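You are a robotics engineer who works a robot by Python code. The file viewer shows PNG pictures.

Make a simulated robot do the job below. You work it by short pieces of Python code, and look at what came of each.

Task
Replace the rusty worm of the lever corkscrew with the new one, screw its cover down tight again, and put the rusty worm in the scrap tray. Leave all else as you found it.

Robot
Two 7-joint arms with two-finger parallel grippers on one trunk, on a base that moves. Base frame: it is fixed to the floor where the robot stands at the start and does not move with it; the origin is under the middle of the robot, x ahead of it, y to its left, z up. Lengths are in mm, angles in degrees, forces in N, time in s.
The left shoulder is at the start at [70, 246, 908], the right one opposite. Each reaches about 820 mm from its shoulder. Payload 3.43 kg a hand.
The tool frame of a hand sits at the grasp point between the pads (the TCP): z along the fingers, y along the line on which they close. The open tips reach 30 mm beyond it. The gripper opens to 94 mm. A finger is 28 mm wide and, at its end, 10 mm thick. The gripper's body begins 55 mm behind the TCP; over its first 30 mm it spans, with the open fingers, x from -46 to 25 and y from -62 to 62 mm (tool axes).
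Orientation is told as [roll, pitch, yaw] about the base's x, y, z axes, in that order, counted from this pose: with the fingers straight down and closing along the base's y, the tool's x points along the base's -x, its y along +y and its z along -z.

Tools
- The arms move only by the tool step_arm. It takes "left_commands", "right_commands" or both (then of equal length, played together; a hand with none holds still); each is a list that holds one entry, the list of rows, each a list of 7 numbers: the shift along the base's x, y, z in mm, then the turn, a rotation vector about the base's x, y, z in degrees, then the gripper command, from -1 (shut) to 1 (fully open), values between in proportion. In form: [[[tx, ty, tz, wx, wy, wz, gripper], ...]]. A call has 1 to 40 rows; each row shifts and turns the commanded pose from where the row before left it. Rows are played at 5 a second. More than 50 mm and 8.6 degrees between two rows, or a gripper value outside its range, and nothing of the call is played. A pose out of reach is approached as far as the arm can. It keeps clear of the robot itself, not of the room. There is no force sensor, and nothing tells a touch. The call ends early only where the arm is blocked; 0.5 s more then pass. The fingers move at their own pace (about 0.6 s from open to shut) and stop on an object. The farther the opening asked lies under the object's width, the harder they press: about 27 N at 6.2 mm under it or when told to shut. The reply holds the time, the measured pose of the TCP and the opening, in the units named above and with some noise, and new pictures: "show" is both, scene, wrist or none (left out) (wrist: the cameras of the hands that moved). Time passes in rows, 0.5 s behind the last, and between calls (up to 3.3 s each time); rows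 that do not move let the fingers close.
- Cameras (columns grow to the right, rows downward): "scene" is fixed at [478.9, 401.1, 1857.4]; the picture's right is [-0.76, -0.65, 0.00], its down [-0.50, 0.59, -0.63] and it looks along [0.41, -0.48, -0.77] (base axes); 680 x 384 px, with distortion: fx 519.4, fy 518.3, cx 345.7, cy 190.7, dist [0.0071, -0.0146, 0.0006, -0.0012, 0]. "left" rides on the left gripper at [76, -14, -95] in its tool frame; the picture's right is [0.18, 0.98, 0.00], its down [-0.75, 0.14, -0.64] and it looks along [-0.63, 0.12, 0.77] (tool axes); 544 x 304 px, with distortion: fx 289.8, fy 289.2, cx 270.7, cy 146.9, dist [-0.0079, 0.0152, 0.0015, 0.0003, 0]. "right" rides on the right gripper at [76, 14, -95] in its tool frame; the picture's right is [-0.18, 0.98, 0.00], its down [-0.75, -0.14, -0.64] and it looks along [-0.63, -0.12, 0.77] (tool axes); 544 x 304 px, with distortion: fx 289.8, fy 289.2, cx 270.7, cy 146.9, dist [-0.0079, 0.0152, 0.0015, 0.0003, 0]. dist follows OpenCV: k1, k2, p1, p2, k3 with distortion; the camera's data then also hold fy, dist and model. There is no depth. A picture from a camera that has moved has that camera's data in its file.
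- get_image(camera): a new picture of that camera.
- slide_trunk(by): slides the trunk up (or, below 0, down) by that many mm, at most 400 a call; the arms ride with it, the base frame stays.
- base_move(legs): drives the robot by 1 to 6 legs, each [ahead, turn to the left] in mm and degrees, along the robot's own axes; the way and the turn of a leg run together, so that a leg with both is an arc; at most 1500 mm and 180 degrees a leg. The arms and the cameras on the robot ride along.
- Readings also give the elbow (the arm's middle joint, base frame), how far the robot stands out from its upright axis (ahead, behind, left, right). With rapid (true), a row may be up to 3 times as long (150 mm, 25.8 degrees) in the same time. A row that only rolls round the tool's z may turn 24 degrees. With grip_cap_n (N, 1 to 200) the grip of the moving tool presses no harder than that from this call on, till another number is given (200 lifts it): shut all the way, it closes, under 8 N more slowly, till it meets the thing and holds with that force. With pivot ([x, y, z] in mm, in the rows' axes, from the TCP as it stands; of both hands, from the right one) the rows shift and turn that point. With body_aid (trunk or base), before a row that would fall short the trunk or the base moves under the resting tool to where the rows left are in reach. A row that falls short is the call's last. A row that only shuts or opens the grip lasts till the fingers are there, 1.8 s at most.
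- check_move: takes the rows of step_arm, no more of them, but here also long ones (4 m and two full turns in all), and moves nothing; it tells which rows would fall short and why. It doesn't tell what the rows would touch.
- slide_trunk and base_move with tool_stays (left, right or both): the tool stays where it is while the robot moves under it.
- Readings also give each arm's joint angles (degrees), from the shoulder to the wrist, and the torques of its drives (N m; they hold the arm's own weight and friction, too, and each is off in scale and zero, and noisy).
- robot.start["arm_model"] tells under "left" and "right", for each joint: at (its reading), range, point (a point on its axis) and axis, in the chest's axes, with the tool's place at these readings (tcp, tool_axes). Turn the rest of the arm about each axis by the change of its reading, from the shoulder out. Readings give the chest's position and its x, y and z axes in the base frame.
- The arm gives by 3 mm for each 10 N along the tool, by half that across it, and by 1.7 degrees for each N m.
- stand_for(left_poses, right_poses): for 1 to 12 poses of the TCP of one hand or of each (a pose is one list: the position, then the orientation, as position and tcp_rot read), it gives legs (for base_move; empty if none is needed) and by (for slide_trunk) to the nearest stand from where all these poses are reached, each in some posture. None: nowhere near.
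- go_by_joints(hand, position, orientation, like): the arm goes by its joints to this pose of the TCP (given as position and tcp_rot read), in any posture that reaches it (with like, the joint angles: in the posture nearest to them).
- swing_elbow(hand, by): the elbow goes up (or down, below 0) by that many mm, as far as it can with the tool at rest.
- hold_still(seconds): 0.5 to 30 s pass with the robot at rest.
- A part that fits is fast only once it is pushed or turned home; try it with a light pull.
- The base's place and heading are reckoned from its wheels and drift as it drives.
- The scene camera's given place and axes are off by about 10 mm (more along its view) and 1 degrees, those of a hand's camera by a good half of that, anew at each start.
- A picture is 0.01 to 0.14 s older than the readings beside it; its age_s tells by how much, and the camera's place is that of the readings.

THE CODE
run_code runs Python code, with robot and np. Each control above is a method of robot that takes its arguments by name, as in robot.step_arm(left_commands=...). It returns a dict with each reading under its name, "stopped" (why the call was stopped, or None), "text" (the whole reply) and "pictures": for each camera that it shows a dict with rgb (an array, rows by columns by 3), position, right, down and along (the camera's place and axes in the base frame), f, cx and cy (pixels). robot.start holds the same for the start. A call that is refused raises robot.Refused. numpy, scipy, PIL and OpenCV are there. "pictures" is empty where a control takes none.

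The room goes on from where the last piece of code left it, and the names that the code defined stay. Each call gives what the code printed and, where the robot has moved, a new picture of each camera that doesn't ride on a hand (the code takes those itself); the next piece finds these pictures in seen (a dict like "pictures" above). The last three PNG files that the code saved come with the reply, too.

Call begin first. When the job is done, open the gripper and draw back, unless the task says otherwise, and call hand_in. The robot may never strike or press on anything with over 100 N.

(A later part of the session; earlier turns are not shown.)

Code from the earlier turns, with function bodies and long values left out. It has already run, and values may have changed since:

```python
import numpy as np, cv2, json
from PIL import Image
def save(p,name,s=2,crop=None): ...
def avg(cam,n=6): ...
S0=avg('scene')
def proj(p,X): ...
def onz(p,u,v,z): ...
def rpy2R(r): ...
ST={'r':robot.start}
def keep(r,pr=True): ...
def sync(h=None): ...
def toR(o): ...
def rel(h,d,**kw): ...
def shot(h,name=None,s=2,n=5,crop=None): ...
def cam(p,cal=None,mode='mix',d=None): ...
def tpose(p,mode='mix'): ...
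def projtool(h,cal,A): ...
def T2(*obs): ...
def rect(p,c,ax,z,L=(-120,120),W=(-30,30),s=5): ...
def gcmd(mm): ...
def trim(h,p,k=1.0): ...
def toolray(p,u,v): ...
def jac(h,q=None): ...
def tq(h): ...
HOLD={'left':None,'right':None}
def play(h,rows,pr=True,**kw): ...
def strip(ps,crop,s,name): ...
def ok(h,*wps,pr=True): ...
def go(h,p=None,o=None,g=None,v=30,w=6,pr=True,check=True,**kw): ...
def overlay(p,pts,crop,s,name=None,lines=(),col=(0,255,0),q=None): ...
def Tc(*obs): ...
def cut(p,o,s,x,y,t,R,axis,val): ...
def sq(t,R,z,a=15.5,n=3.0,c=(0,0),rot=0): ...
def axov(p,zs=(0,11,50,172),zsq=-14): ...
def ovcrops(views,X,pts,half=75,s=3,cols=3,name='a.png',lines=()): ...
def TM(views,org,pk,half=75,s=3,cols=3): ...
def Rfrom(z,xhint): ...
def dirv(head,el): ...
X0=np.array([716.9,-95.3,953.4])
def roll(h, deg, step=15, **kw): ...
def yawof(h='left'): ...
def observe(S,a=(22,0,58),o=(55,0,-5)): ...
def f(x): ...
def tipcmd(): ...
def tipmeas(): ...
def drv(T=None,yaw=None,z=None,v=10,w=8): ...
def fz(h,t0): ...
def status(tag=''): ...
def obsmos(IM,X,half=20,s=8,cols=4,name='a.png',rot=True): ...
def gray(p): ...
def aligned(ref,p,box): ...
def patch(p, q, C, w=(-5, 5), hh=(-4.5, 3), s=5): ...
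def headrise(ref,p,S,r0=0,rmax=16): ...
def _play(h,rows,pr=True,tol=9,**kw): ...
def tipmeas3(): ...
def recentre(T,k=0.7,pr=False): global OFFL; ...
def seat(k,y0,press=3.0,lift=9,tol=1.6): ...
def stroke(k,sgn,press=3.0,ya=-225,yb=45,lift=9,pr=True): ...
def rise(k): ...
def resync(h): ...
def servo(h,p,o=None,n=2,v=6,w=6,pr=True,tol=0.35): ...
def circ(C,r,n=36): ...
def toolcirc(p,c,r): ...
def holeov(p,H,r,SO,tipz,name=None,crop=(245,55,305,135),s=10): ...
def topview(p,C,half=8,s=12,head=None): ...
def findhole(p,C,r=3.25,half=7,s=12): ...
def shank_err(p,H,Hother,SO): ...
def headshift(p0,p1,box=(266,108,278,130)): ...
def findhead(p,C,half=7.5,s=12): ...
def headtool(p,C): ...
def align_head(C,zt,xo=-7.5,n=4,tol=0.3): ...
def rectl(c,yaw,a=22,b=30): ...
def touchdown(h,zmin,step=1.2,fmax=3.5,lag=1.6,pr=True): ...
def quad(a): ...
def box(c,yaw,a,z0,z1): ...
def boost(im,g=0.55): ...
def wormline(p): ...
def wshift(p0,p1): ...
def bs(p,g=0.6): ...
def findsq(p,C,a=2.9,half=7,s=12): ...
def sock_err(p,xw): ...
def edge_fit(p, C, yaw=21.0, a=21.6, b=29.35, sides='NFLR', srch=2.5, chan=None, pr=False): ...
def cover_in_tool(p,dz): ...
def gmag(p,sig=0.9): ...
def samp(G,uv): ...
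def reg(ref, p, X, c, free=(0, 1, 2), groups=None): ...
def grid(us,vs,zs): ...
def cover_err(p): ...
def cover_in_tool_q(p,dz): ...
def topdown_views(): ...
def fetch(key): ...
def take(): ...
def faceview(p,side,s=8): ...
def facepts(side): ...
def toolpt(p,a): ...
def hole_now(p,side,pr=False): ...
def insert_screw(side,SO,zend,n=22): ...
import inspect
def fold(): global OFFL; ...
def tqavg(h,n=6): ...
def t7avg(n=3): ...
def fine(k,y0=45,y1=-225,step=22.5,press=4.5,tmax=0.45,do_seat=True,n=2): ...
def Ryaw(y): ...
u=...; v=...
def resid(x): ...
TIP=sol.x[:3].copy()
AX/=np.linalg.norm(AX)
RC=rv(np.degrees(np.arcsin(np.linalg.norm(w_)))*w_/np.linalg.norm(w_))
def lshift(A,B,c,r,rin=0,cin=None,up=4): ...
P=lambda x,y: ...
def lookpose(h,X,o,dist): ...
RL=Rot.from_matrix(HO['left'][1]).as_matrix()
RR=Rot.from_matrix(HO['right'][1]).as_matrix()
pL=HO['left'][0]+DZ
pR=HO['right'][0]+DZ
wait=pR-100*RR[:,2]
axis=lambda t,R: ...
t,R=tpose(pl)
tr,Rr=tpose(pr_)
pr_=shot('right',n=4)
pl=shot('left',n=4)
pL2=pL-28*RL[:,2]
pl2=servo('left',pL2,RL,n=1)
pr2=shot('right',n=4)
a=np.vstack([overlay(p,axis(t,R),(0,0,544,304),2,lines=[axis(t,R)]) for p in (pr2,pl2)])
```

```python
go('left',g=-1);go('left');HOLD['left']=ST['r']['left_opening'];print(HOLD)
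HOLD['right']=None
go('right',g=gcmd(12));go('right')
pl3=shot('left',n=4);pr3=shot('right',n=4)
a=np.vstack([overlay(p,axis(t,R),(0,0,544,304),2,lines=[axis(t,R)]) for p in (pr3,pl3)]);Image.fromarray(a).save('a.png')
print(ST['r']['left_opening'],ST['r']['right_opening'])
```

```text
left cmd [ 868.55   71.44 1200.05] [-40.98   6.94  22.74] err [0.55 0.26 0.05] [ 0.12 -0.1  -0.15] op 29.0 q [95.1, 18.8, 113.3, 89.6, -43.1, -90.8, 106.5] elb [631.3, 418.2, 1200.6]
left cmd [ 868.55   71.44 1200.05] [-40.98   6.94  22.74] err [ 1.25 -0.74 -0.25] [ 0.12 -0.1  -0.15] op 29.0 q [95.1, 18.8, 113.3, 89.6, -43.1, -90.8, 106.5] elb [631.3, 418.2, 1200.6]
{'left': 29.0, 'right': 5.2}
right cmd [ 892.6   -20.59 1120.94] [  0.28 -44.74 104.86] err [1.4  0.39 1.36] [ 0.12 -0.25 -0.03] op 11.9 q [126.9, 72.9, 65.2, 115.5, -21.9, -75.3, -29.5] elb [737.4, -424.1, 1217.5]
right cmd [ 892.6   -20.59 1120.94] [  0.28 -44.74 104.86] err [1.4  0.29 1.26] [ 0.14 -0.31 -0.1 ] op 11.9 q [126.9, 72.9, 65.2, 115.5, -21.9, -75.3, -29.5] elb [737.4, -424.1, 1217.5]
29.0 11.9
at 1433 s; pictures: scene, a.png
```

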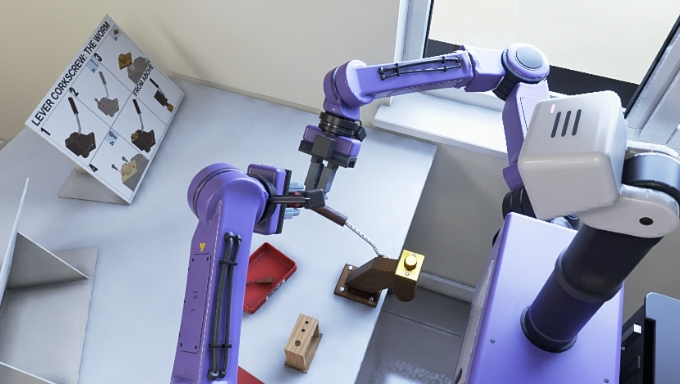

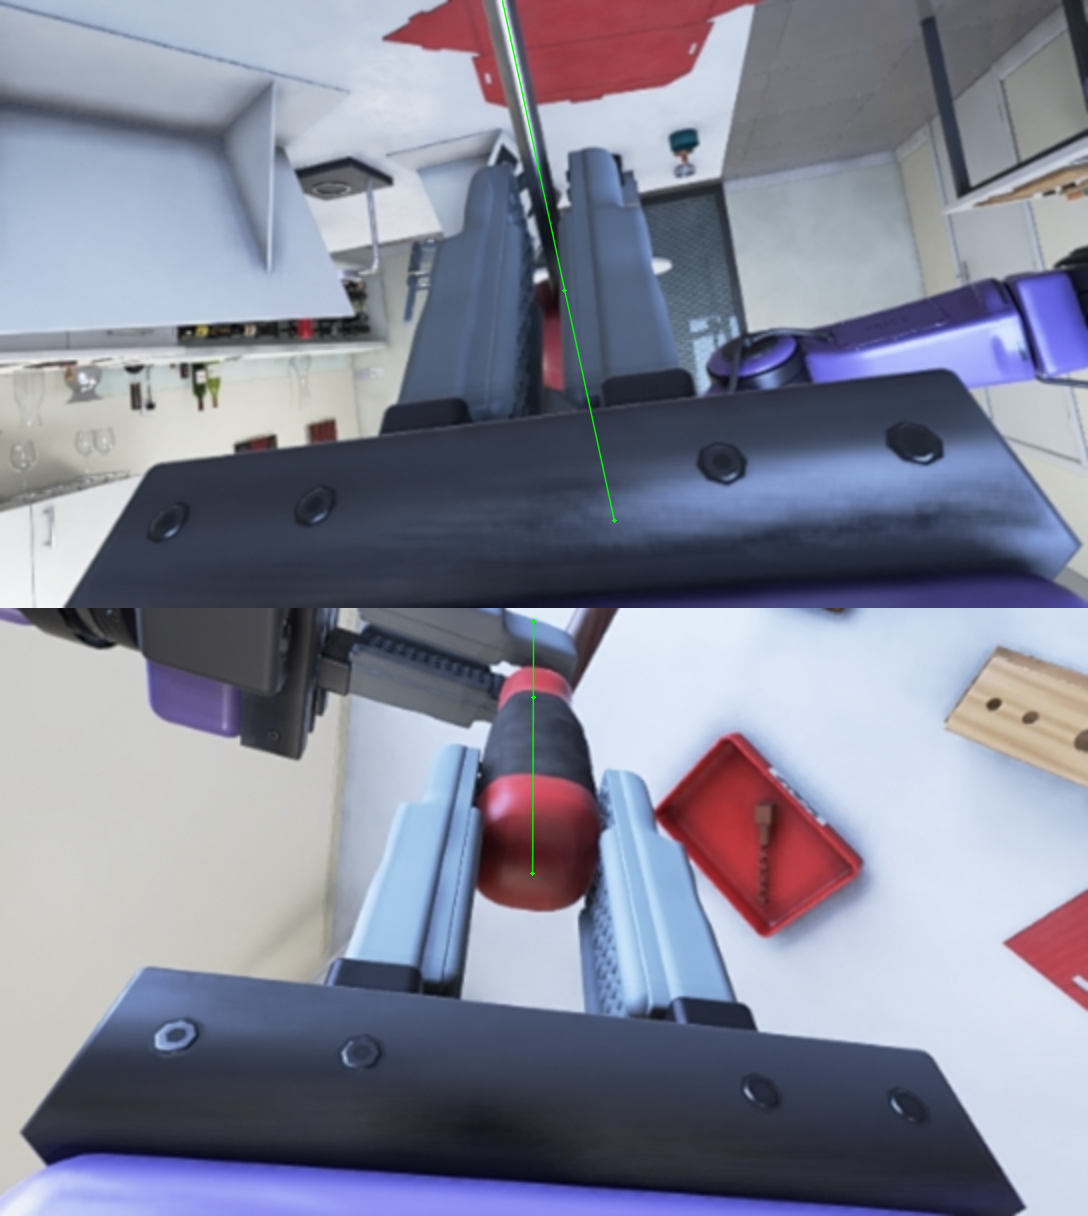

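```python
go('right',g=gcmd(48))
pR2=pR-70*RR[:,0]-2*RR[:,2]
tl,Rl=tpose(pl3)
print('left fingertip centre in right tool',RR.T@(tl+Rl@[0,0,30]-pR2), 'tip',RR.T@(t+R@TIP-pR2))
pr4=servo('right',pR2,RR,v=8,n=1)
pl4=shot('left',n=4)
a=np.vstack([overlay(p,axis(t,R),(0,0,544,304),2,lines=[axis(t,R)]) for p in (pr4,pl4)]);Image.fromarray(a).save('a.png')
```

```text
right cmd [ 892.6   -20.59 1120.94] [  0.28 -44.74 104.86] err [1.7  0.19 1.06] [ 0.12 -0.25 -0.03] op 48.1 q [126.9, 72.9, 65.2, 115.4, -21.9, -75.3, -29.6] elb [737.4, -424.1, 1217.5]
left fingertip centre in right tool [-23.18  -0.46  15.43] tip [150.75  -0.79  26.41]
right at [ 880.76   26.84 1172.44] err [0.54 0.73 0.8 ] [ 0.25 -0.26  0.02] op 48.1
at 1436 s; pictures: scene, a.png
```

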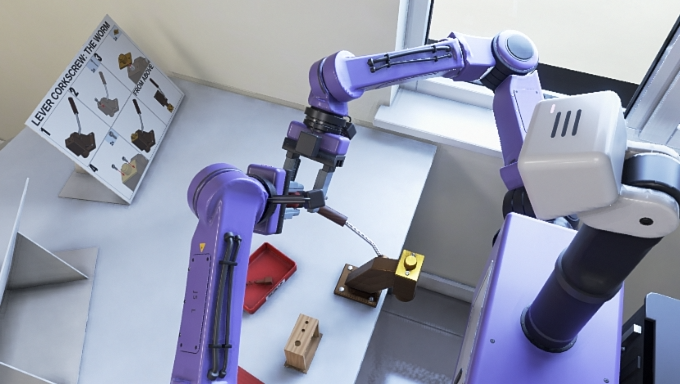

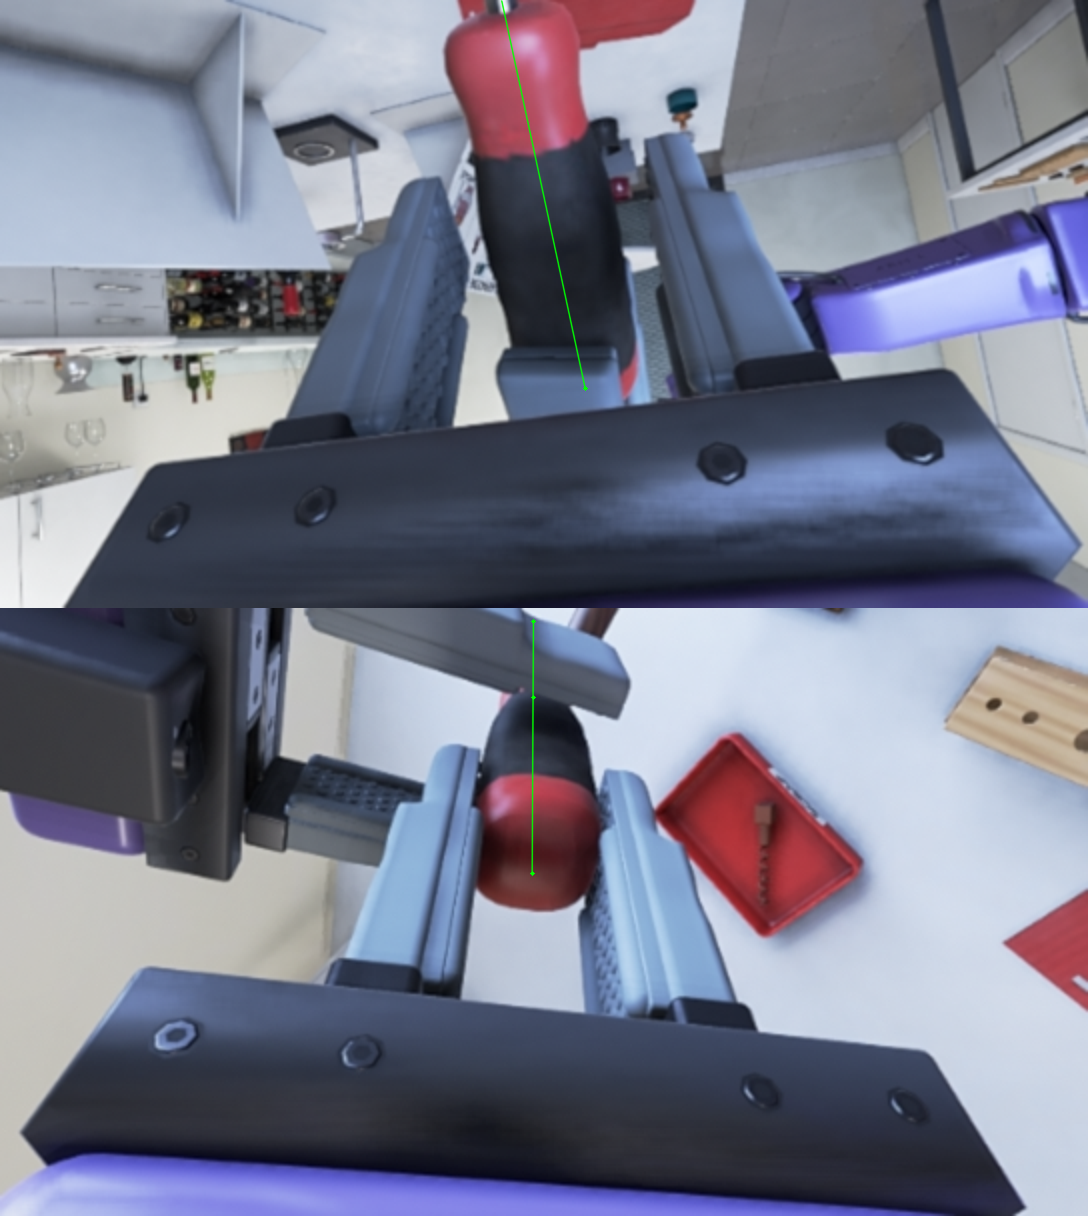

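```python
pR2=pR2-3*RR[:,0]
go('right',pR2,RR,v=3)
go('right',g=-1,grip_cap_n=200);go('right');HOLD['right']=ST['r']['right_opening'];print(HOLD,ST['r']['left_opening'])
pr5=shot('right',n=4)
assert 28<HOLD['right']<35
HOLD['left']=None
go('left',g=gcmd(38));go('left')
pl6=shot('left',n=4);pr6=shot('right',n=4)
a=np.vstack([overlay(p,axis(t,R),(0,0,544,304),2,lines=[axis(t,R)]) for p in (pr6,pl6)]);Image.fromarray(a).save('a.png')
print(ST['r']['left_opening'],ST['r']['right_opening'])
```

```text
right cmd [ 879.68   28.17 1173.75] [  0.28 -44.74 104.86] err [ 0.92 -1.27 -1.05] [ 0.22 -0.22  0.07] op 48.1 q [130.9, 63.3, 67.9, 112.2, -18.2, -73.7, -23.2] elb [762.2, -392.6, 1257.3]
right cmd [ 879.68   28.17 1173.75] [  0.28 -44.74 104.86] err [ 1.02 -1.37 -1.25] [ 0.07 -0.04  0.09] op 32.7 q [130.8, 63.1, 67.9, 111.9, -17.8, -74.0, -23.3] elb [761.3, -395.2, 1256.6]
right cmd [ 879.68   28.17 1173.75] [  0.28 -44.74 104.86] err [ 0.92 -1.37 -1.15] [ 0.07 -0.04  0.09] op 32.7 q [130.9, 63.1, 67.8, 112.0, -17.9, -74.0, -23.2] elb [761.3, -395.2, 1256.6]
{'left': 29.0, 'right': 32.7} 29.0
left cmd [ 868.55   71.44 1200.05] [-40.98   6.94  22.74] err [-0.45 -2.04 -0.35] [ 0.2  -0.28 -0.05] op 37.9 q [95.3, 18.8, 113.1, 89.9, -43.3, -90.6, 106.8] elb [630.2, 416.8, 1199.8]
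left cmd [ 868.55   71.44 1200.05] [-40.98   6.94  22.74] err [-0.35 -1.84 -0.55] [ 0.25 -0.15  0.04] op 37.9 q [95.2, 18.8, 113.1, 89.9, -43.3, -90.6, 106.8] elb [630.2, 416.8, 1199.8]
37.9 32.7
at 1439 s; pictures: scene, a.png
```

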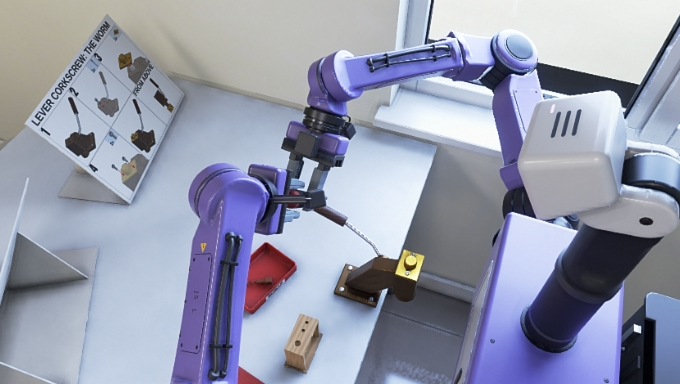

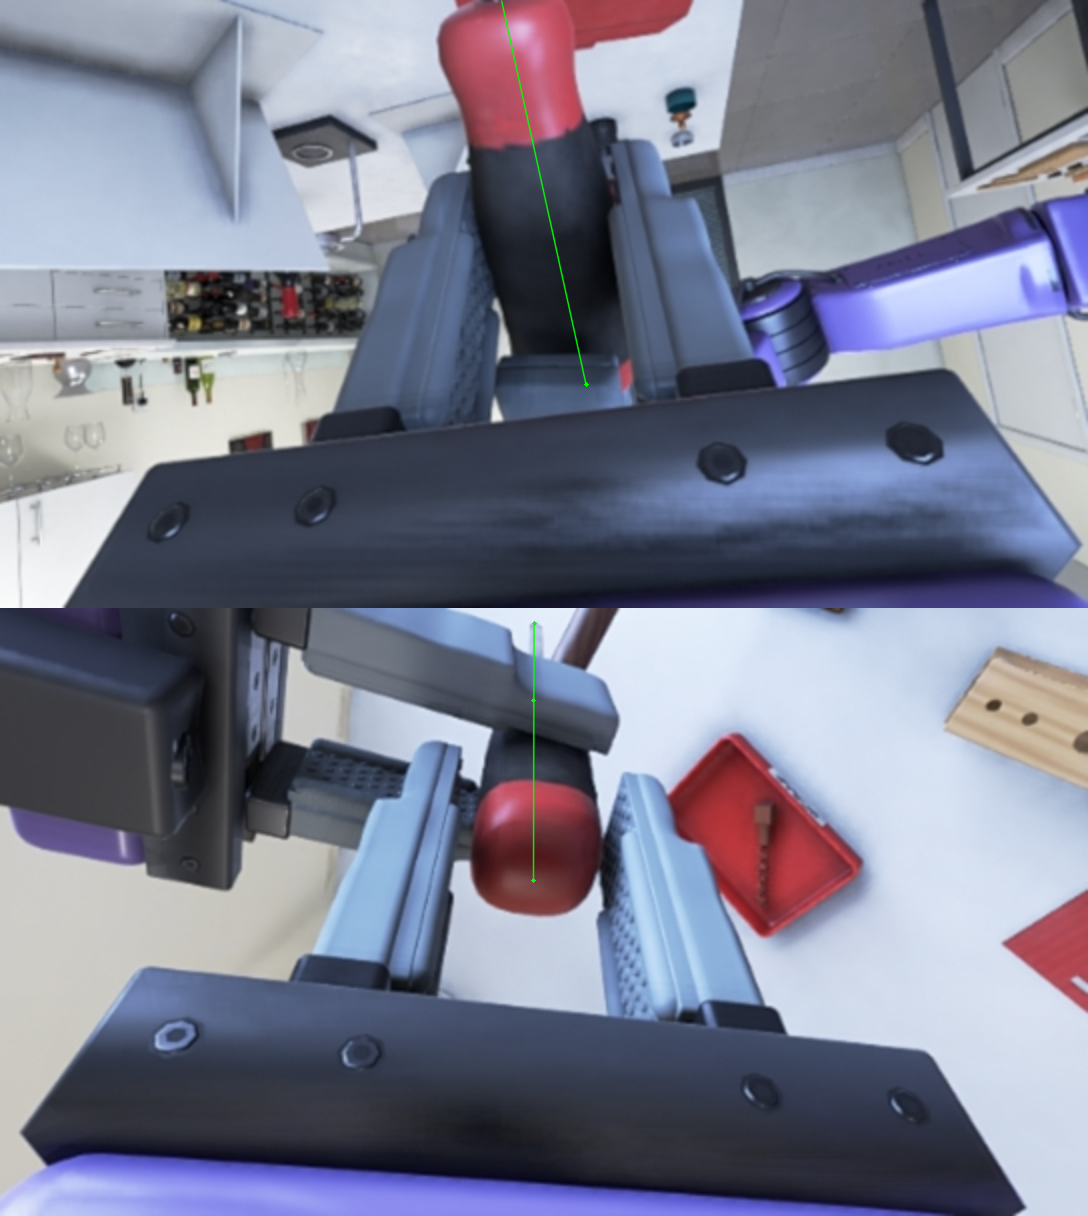

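```python
go('left',pL2-60*RL[:,2],RL,v=10)
pl7=shot('left',n=4)
go('left',[790,200,1260],[-15,3,22],g=gcmd(60),v=25)
go('left',[660,330,1250],[0,0,20],v=30)
print(ok('right',([950,-80,1160],[0,-22,78]),([1030,-200,1110],[0,0,45]),([1070,-230,1070],[0,0,-30]),([1120,-225,1030],[0,0,-58.4])))
go('right',[950,-80,1160],[0,-22,78],v=12,w=3)
go('right',[1030,-200,1110],[0,0,45],v=12,w=3)
pr7=shot('right','a.png',n=3)
```

```text
left cmd [ 858.39  109.84 1245.02] [-40.98   6.94  22.74] err [-1.69  1.26 -0.32] [ 0.25 -0.15  0.04] op 37.9 q [100.0, 22.8, 115.9, 87.7, -34.1, -98.2, 108.1] elb [616.1, 431.1, 1220.3]
left cmd [ 790.  200. 1260.] [-15.   3.  22.] err [-2.4 -0.5  1.1] [-0.33 -0.24  0.22] op 60.1 q [117.1, 31.4, 104.1, 91.1, -10.3, -128.0, 119.7] elb [562.9, 452.3, 1288.3]
left cmd [ 660.  330. 1250.] [ 0.  0. 20.] err [-1.8 -0.1 -0.5] [-0.12 -0.26  0.3 ] op 60.1 q [139.5, 58.8, 85.4, 113.4, 10.8, -148.2, 122.6] elb [419.8, 515.4, 1289.9]
right every row is in reach
True
right cmd [ 950.  -80. 1160.] [ -0. -22.  78.] err [0.8 0.9 1. ] [0.14 0.16 0.18] op 32.7 q [144.0, 65.2, 56.4, 106.8, -29.0, -95.2, 7.8] elb [737.7, -412.0, 1265.1]
right cmd [1030. -200. 1110.] [-0.  0. 45.] err [0.5 1.6 1.1] [-0.   -0.42 -0.2 ] op 32.7 q [143.7, 57.8, 41.0, 87.6, -29.0, -110.5, 29.2] elb [749.5, -385.7, 1283.6]
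at 1451 s; pictures: scene, a.png
```

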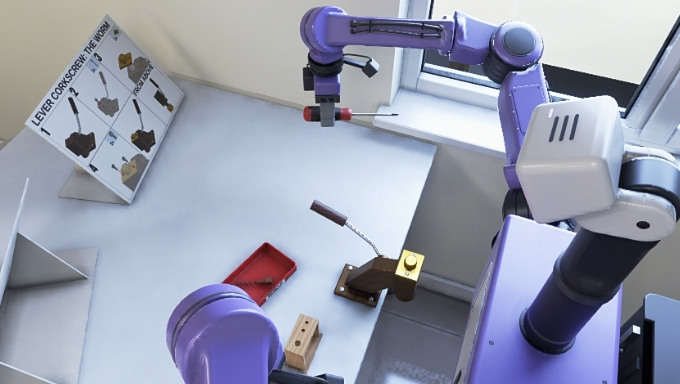

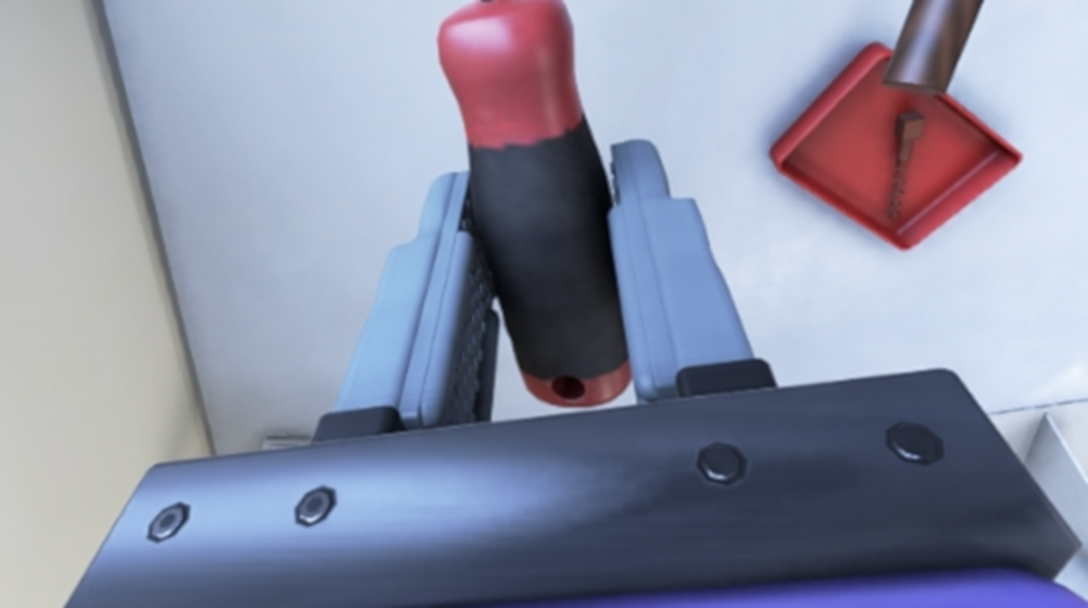

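```python
go('right',[1070,-230,1090],[0,0,-30],v=12,w=3.5)
go('right',[1100,-228,1070],[0,0,-58.4],v=12,w=3.5)
r=keep(robot.slide_trunk(by=-100));sync();resync('right');resync('left')
PL=np.array([1145.4,-225,831.5])
print(ok('right',([PL[0],PL[1],900],[0,0,-58.4]),(PL-[0,0,3],[0,0,-58.4])))
```

```text
right cmd [1070. -230. 1090.] [  0.   0. -30.] err [ 0.6 -1.2 -0.4] [-0.15 -0.26  0.  ] op 32.7 q [144.5, 48.9, 25.6, 76.8, -24.0, -99.1, 86.4] elb [761.0, -357.4, 1306.5]
right cmd [1100. -228. 1070.] [  0.    0.  -58.4] err [ 0.5 -1.1 -0.3] [-0.26 -0.16  0.2 ] op 32.7 q [138.3, 41.9, 21.4, 68.0, -18.3, -94.0, 106.5] elb [781.8, -320.5, 1306.7]
t 1459.9 stopped None base [408.9, 3.0, 19.8] chest z 1060.5
  left [657.8, 330.2, 1151.3] [-0.1, -0.2, 20.3] op 60.1 q [139.7, 58.7, 85.1, 113.5, 10.7, -148.0, 122.4] elb [418.4, 517.1, 1192.1]
  right [1099.2, -229.2, 971.5] [0.1, -0.3, -58.2] op 32.7 q [137.8, 42.7, 22.8, 68.2, -19.5, -94.3, 107.3] elb [780.8, -322.9, 1203.3]
right every row is in reach
True
at 1460 s; pictures: scene
```

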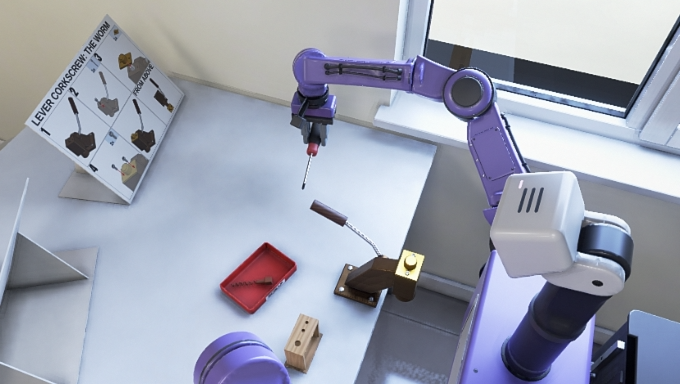

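```python
go('right',[PL[0],PL[1],900],[0,0,-58.4],v=12)
s=servo('right',[PL[0],PL[1],843],[0,0,-58.4],v=8,n=1)
sc=avg('scene',5)
crop=(230,90,420,260)
a=np.hstack([np.array(Image.fromarray(p['rgb']).crop(crop).resize((570,510),Image.BICUBIC)) for p in (S0,sc)]);Image.fromarray(a).save('a.png')
```

```text
right cmd [1145.4 -225.   900. ] [  0.    0.  -58.4] err [ 0.7 -1.2 -0.2] [ 0.18  0.46 -0.3 ] op 32.7 q [119.2, 36.9, 26.3, 50.5, -15.4, -90.0, 98.8] elb [819.6, -283.1, 1153.9]
right at [1145.42 -225.37  843.16] err [ 0.02 -0.37  0.16] [-0.06 -0.31  0.24] op 32.7
at 1465 s; pictures: scene, a.png
```

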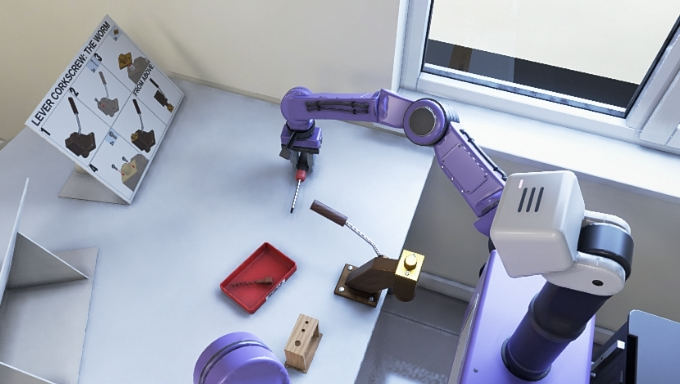

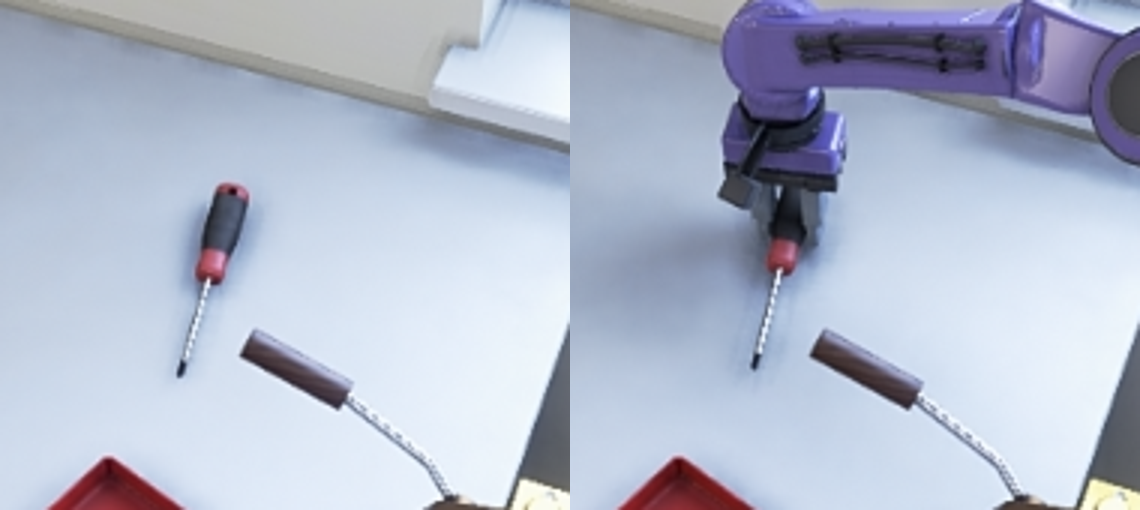

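```python
go('right',[PL[0],PL[1],838],[0,0,-58.4],v=3)
z=touchdown('right',829.5,step=1.2,fmax=4)
print('touch',z)
s=shot('right','a.png',n=3)
```

```text
right cmd [1145.4 -225.   838. ] [  0.    0.  -58.4] err [-0.1 -0.7 -1.8] [-0.06 -0.28  0.3 ] op 32.7 q [113.2, 38.0, 27.3, 52.1, -20.2, -80.6, 95.5] elb [831.0, -283.3, 1128.8]
cmd 835.6 z 835.2 F -1.0
cmd 834.4 z 834.1 F -1.2
cmd 833.2 z 833.5 F -0.6
cmd 832.0 z 833.1 F -0.2
cmd 830.8 z 832.1 F 2.7
touch 832.1459005788965
at 1470 s; pictures: scene, a.png
```

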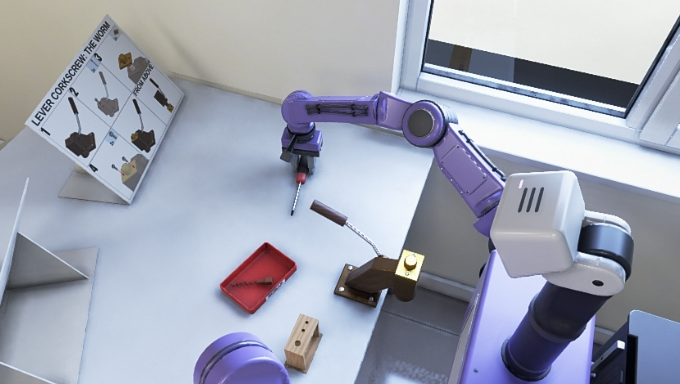

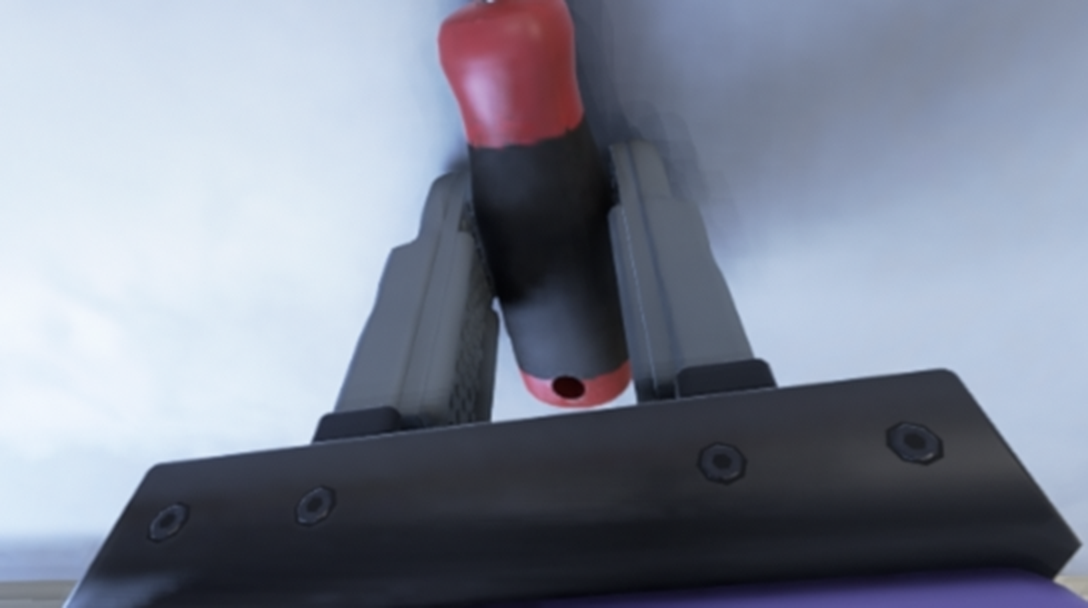

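```python
rel('right',[0,0,1.2])
HOLD['right']=None
go('right',g=gcmd(38));go('right');go('right',g=gcmd(58));go('right')
s1=shot('right',n=3)
go('right',[PL[0],PL[1],880],v=6)
go('right',[PL[0]-25,PL[1]+5,960],v=15)
s2=shot('right',n=3)
Image.fromarray(np.vstack([s1['rgb'],s2['rgb']])).resize((816,912),Image.BICUBIC).save('a.png')
```

```text
right cmd [1145.4 -225.   832. ] [  0.    0.  -58.4] err [-0.2 -1.2  1.4] [ 0.21 -0.34  0.2 ] op 32.7 q [112.5, 37.8, 27.3, 51.8, -20.0, -80.1, 95.1] elb [832.5, -285.2, 1128.4]
right cmd [1145.4 -225.   832. ] [  0.    0.  -58.4] err [-0.1 -1.2  1.3] [ 0.21 -0.34  0.2 ] op 37.7 q [112.5, 37.7, 27.2, 51.8, -20.0, -80.1, 95.2] elb [830.0, -285.7, 1126.4]
right cmd [1145.4 -225.   832. ] [  0.    0.  -58.4] err [-0.1 -1.2  1.9] [ 0.21 -0.34  0.2 ] op 37.7 q [112.6, 37.7, 27.2, 51.8, -20.0, -80.2, 95.2] elb [830.0, -285.7, 1126.4]
right cmd [1145.4 -225.   832. ] [  0.    0.  -58.4] err [ 0.1 -1.2  1.8] [ 0.21 -0.34  0.2 ] op 57.5 q [112.5, 37.7, 27.2, 51.8, -19.9, -80.2, 95.2] elb [830.0, -285.7, 1126.4]
right cmd [1145.4 -225.   832. ] [  0.    0.  -58.4] err [ 0.1 -1.2  1.7] [ 0.21 -0.34  0.2 ] op 57.5 q [112.5, 37.7, 27.2, 51.8, -19.9, -80.2, 95.2] elb [830.0, -285.7, 1126.4]
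right cmd [1145.4 -225.   880. ] [  0.    0.  -58.4] err [-0.6 -0.8  1.2] [ 0.21 -0.34  0.1 ] op 57.5 q [118.3, 37.6, 25.9, 52.7, -17.6, -85.8, 97.4] elb [823.6, -287.4, 1150.2]
right cmd [1120.4 -220.   960. ] [  0.    0.  -58.4] err [-1.   0.8  0.3] [ 0.21 -0.34  0.2 ] op 57.5 q [132.0, 39.7, 25.0, 61.1, -17.0, -94.8, 105.3] elb [794.7, -306.1, 1191.8]
at 1476 s; pictures: scene, a.png
```

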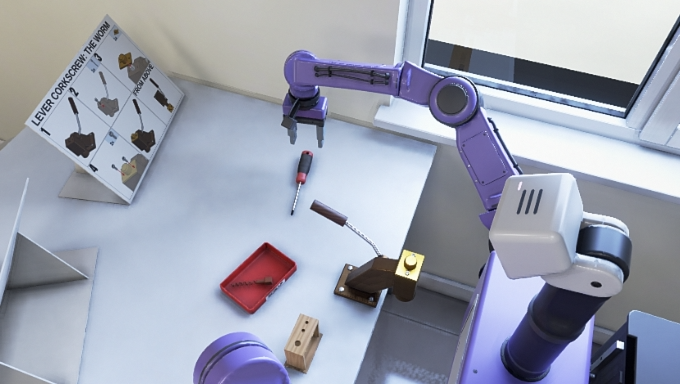

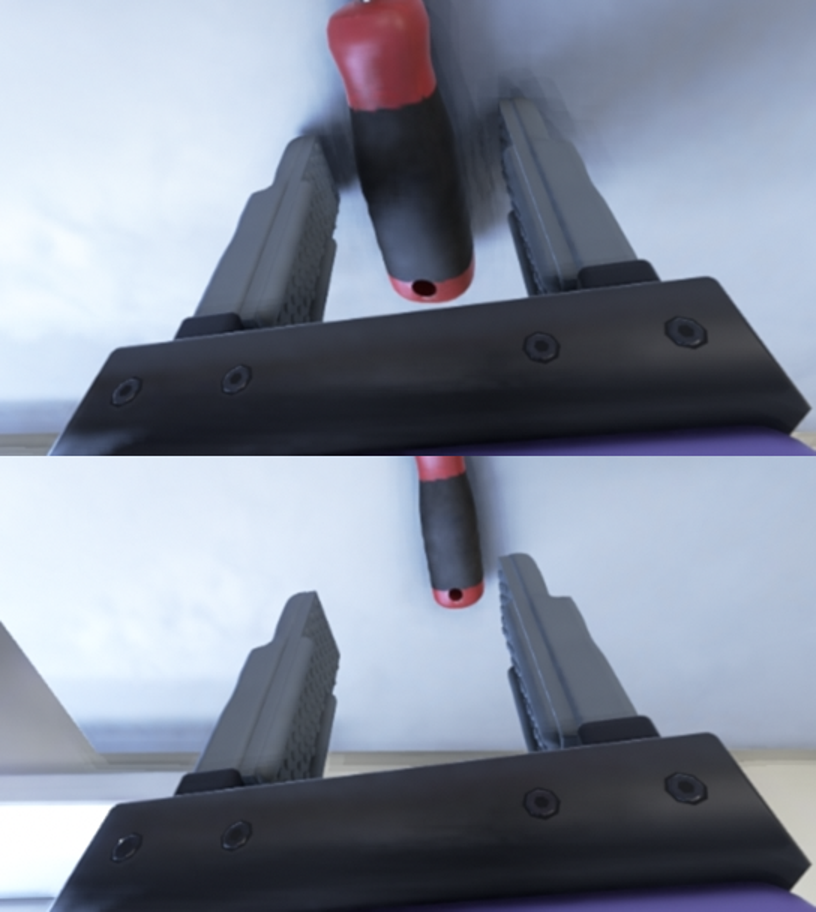

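```python
r=keep(robot.slide_trunk(by=100));sync();resync('right');resync('left')
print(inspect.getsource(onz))
for uv in [(128,204),(178,92),(27,122),(107,16)]:
    print(uv,onz(S0,uv,800.5),onz(S0,uv,1000))
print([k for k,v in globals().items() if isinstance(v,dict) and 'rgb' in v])
import os;print(os.listdir('.'))
```

```text
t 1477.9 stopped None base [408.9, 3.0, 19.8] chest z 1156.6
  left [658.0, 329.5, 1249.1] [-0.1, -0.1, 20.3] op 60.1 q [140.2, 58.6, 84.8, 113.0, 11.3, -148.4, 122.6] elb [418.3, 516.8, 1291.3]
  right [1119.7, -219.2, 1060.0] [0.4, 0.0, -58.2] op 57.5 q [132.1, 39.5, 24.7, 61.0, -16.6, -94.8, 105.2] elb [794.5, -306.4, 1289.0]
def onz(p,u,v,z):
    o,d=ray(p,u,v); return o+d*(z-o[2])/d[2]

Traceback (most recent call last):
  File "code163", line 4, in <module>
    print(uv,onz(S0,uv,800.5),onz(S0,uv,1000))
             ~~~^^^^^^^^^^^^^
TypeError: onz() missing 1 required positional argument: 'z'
at 1478 s; pictures: scene
```

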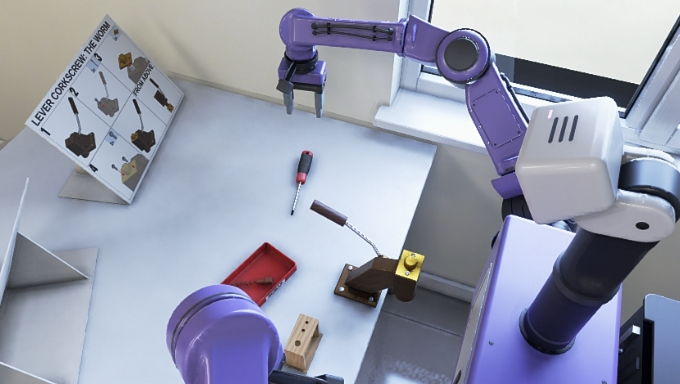

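```python
for uv in [(128,204),(183,95),(27,122),(107,16)]:
    print(uv,onz(S0,*uv,800.5),onz(S0,*uv,1050))
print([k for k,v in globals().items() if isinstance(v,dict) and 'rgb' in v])
import os;print(os.listdir('.'))
sc=avg('scene',12)
src=np.float32([(27,122),(107,16),(186,95),(130,205)]);dst=np.float32([(0,0),(1000,0),(1000,720),(0,720)])
M=cv2.getPerspectiveTransform(src,dst)
Image.fromarray(cv2.warpPerspective(sc['rgb'],M,(1000,720),flags=cv2.INTER_CUBIC)).save('a.png')
```

```text
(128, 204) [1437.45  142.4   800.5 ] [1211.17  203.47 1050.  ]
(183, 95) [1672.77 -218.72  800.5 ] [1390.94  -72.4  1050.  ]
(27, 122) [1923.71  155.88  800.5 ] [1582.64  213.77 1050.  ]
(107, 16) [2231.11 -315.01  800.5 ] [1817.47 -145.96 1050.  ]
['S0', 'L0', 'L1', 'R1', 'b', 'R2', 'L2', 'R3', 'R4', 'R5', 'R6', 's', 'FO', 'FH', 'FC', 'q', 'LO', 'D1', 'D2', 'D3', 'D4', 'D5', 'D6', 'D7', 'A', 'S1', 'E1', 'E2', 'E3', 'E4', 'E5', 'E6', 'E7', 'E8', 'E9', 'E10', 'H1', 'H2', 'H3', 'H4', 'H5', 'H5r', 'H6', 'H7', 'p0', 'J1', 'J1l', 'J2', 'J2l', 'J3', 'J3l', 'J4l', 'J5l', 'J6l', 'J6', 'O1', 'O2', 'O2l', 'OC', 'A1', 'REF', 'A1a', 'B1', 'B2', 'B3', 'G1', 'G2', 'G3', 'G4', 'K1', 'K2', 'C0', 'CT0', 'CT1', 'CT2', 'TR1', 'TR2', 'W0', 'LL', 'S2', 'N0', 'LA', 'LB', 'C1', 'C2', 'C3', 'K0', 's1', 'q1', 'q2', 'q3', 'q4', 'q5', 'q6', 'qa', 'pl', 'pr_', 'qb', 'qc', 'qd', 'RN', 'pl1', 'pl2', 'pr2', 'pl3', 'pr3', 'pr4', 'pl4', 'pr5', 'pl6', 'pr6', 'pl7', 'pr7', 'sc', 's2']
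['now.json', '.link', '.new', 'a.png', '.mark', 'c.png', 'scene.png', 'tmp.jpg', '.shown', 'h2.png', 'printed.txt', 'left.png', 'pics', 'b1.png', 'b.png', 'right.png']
at 1478 s; pictures: a.png
```

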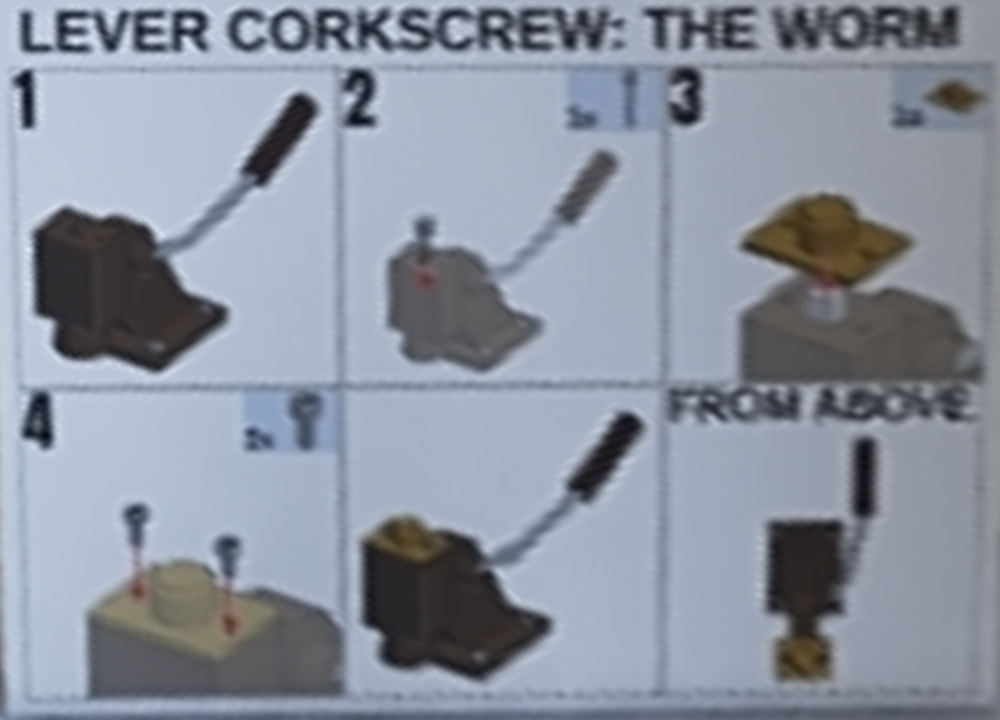

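```python
go('right',[1050,-220,1110],[0,0,-25],g=1,v=25)
go('right',[880,-170,1130],[0,0,21],v=25)
go('left',g=1)
R_=rpy2R([0,0,21]);pp=np.array([X0[0],X0[1],1075.])+R_@np.array([-35,0,0.])*0
print(ok('right',(pp,R_)))
go('right',pp+[10,0,10],R_,v=20)
s=shot('right',n=10)
u,v=proj(cam(s),X0)[0];print(u,v)
crop=(int(u)-70,max(0,int(v)-50),int(u)+70,max(0,int(v)-50)+100)
Image.fromarray(overlay(s,[],crop,7)).save('a.png');save(s,'b.png',2)
```

```text
right cmd [1050. -220. 1110.] [  0.   0. -25.] err [-1.6 -0.6  0.3] [-0.04 -0.09 -0.3 ] op 93.6 q [149.3, 50.6, 26.4, 82.1, -23.8, -102.7, 87.4] elb [744.0, -366.7, 1311.5]
right cmd [ 880. -170. 1130.] [ 0.  0. 21.] err [ 0.5 -0.   0.8] [-0.12 -0.26 -0.5 ] op 93.6 q [159.0, 74.8, 45.1, 120.9, -20.4, -127.3, 86.7] elb [704.1, -445.0, 1242.6]
left cmd [ 657.94  329.82 1248.46] [-0.12 -0.08 20.22] err [ 0.96  0.18 -0.36] [ 0.03 -0.01  0.08] op 94.1 q [139.9, 58.7, 84.9, 113.2, 10.9, -148.2, 122.4] elb [418.0, 515.0, 1291.1]
right right hand would fall short: row 1 (row 1: joint 4 at its end (1 is at the shoulder); short by 50.0 mm and 0.0 degrees; the last pose is in reach with the trunk moved by -100.0 mm; with body_aid the robot looks for a place from which the rows are in reach)
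False
right right hand would fall short: row 1 (row 1: joint 4 at its end (1 is at the shoulder); short by 33.0 mm and 0.0 degrees; the last pose is in reach with the trunk moved by -50.0 mm; with body_aid the robot looks for a place from which the rows are in reach)
Traceback (most recent call last):
  File "code165", line 6, in <module>
    go('right',pp+[10,0,10],R_,v=20)
    ~~^^^^^^^^^^^^^^^^^^^^^^^^^^^^^^
  File "code36", line 12, in go
    if check and (np.linalg.norm(pp-p0)>25 or np.linalg.norm(torv(R@R0.T))>8) and not ok(h,(pp,R),pr=False): raise RuntimeError('not in reach')
                                                                                                             ^^^^^^^^^^^^^^^^^^^^^^^^^^^^^^^^^^
RuntimeError: not in reach
at 1483 s; pictures: scene
```

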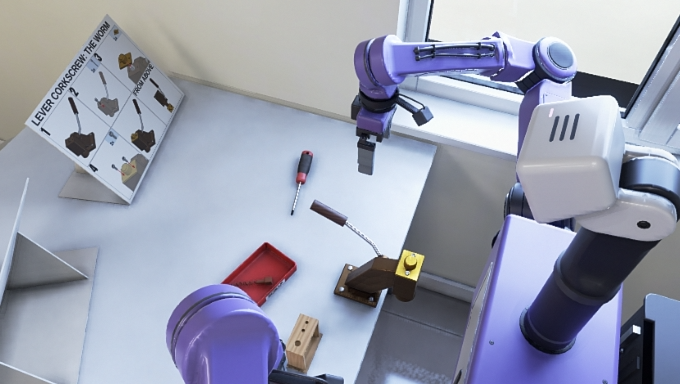

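```python
r=keep(robot.base_move(legs=[[0,-10],[-120,0]]));sync();resync('right');resync('left')
go('right',pp+[0,0,0],R_,v=20)
s=shot('right',n=10)
u,v=proj(cam(s),X0)[0];print(u,v)
crop=(int(u)-70,max(0,int(v)-50),int(u)+70,max(0,int(v)-50)+100)
Image.fromarray(overlay(s,[],crop,7)).save('a.png');save(s,'b.png',2)
```

```text
t 1485.1 stopped None base [288.9, -18.5, 10.0] chest z 1158.6
  left [594.0, 260.4, 1247.6] [0.0, -0.1, 10.1] op 94.1 q [140.2, 58.7, 84.7, 113.2, 11.0, -148.2, 122.4] elb [391.0, 485.4, 1293.0]
  right [728.1, -270.6, 1130.4] [-0.1, 0.1, 10.9] op 93.6 q [158.8, 74.6, 45.1, 120.6, -20.2, -127.2, 86.1] elb [503.2, -508.7, 1242.8]
right cmd [ 716.9  -95.3 1075. ] [ 0.  0. 21.] err [-0.9 -0.2  0.5] [0.09 0.04 0.  ] op 93.6 q [137.3, 45.2, 58.6, 120.3, -31.3, -95.1, 80.8] elb [595.7, -407.5, 1312.7]
275.2716569082034 39.634726737903875
at 1488 s; pictures: scene, a.png, b.png
```

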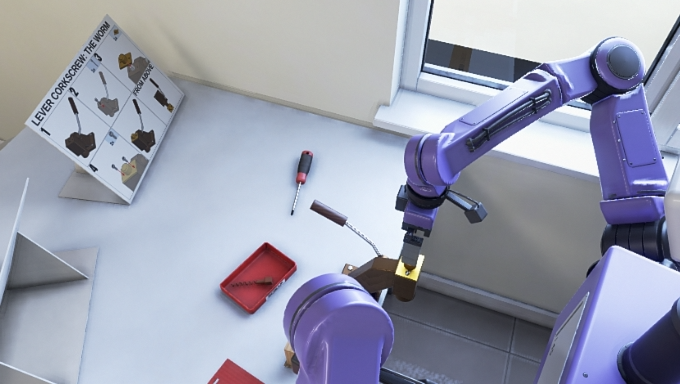

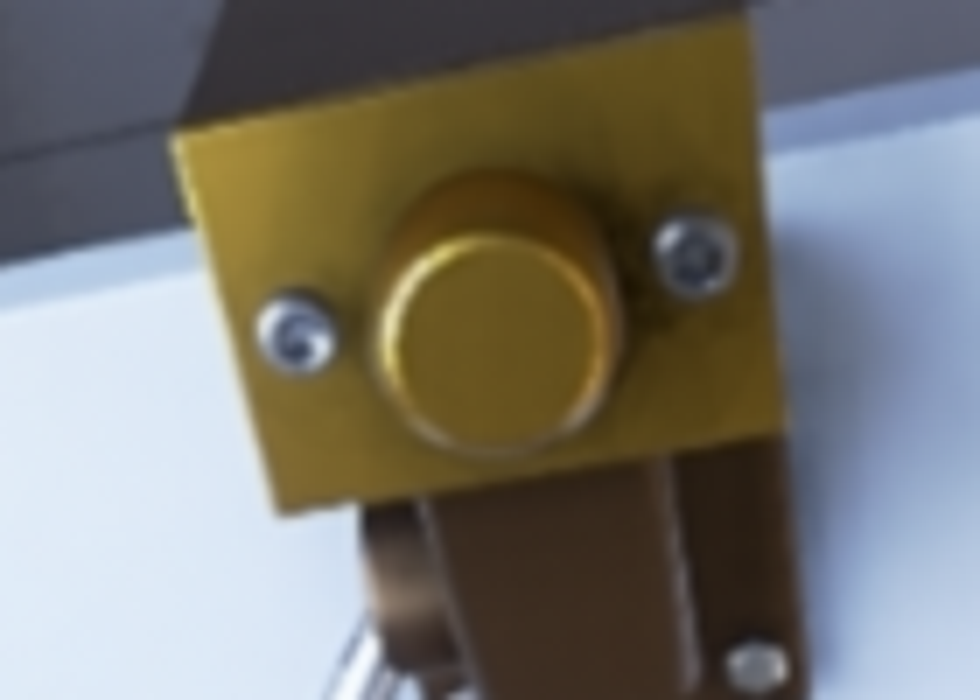

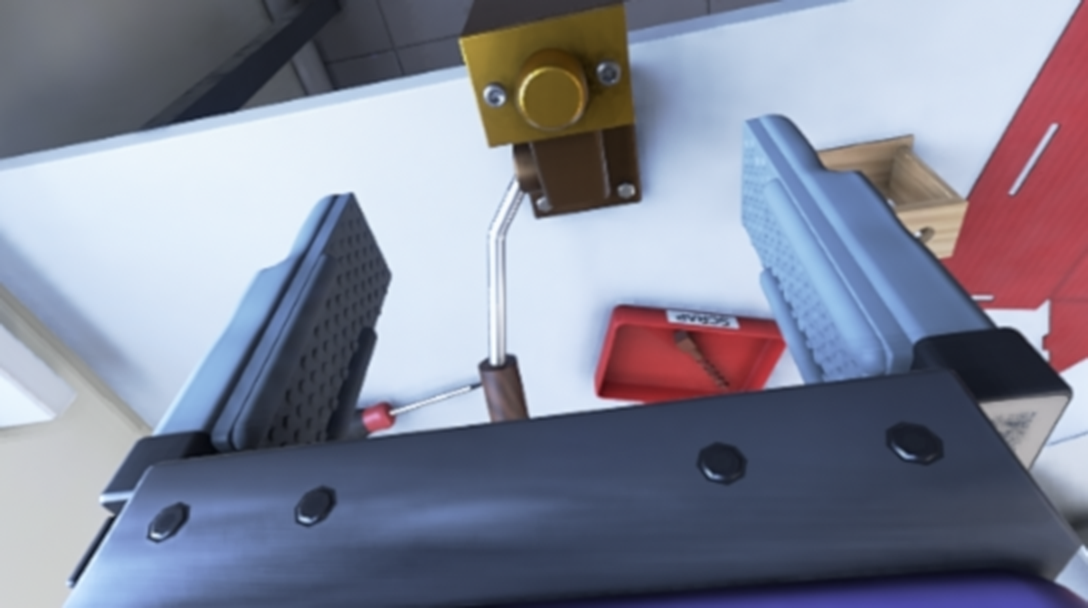

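```python
go('right',[700,-220,1160],[0,0,10],v=25)
r=keep(robot.base_move(legs=[[-220,0]]));sync()
keep(robot.hold_still(seconds=2))
sc=avg('scene',8)
a=np.vstack([S0['rgb'],sc['rgb']]);Image.fromarray(a).resize((1020,1152),Image.LANCZOS).save('a.png')
crop=(200,130,450,384)
Image.fromarray(np.hstack([np.array(Image.fromarray(p['rgb']).crop(crop).resize((625,635),Image.BICUBIC)) for p in (S0,sc)])).save('b.png')
```

```text
right cmd [ 700. -220. 1160.] [ 0.  0. 10.] err [-2.8  0.2  1.6] [ 0.27 -0.36  0.2 ] op 93.6 q [155.8, 67.5, 54.5, 122.7, -13.0, -125.2, 94.6] elb [513.7, -491.3, 1272.8]
t 1492.2 stopped None base [78.6, -56.9, 9.9] chest z 1157.3
  left [383.5, 223.4, 1249.0] [0.0, -0.1, 10.1] op 94.1 q [140.3, 58.6, 84.7, 113.2, 11.1, -148.3, 122.4] elb [180.1, 445.6, 1291.5]
  right [487.7, -257.2, 1160.5] [-0.1, 0.0, 10.1] op 93.6 q [155.9, 67.3, 54.3, 122.7, -12.8, -125.5, 94.7] elb [303.2, -529.7, 1272.1]
t 1494.2 stopped None base [78.6, -56.9, 9.9] chest z 1157.5
  left [382.3, 223.3, 1249.0] [0.0, -0.2, 10.1] op 94.1 q [140.3, 58.6, 84.7, 113.1, 11.1, -148.3, 122.4] elb [180.1, 445.6, 1291.5]
  right [486.4, -256.9, 1161.6] [-0.1, 0.0, 10.1] op 93.6 q [155.9, 67.3, 54.4, 122.7, -12.8, -125.5, 94.7] elb [303.2, -529.7, 1272.1]
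at 1494 s; pictures: scene, a.png, b.png
```

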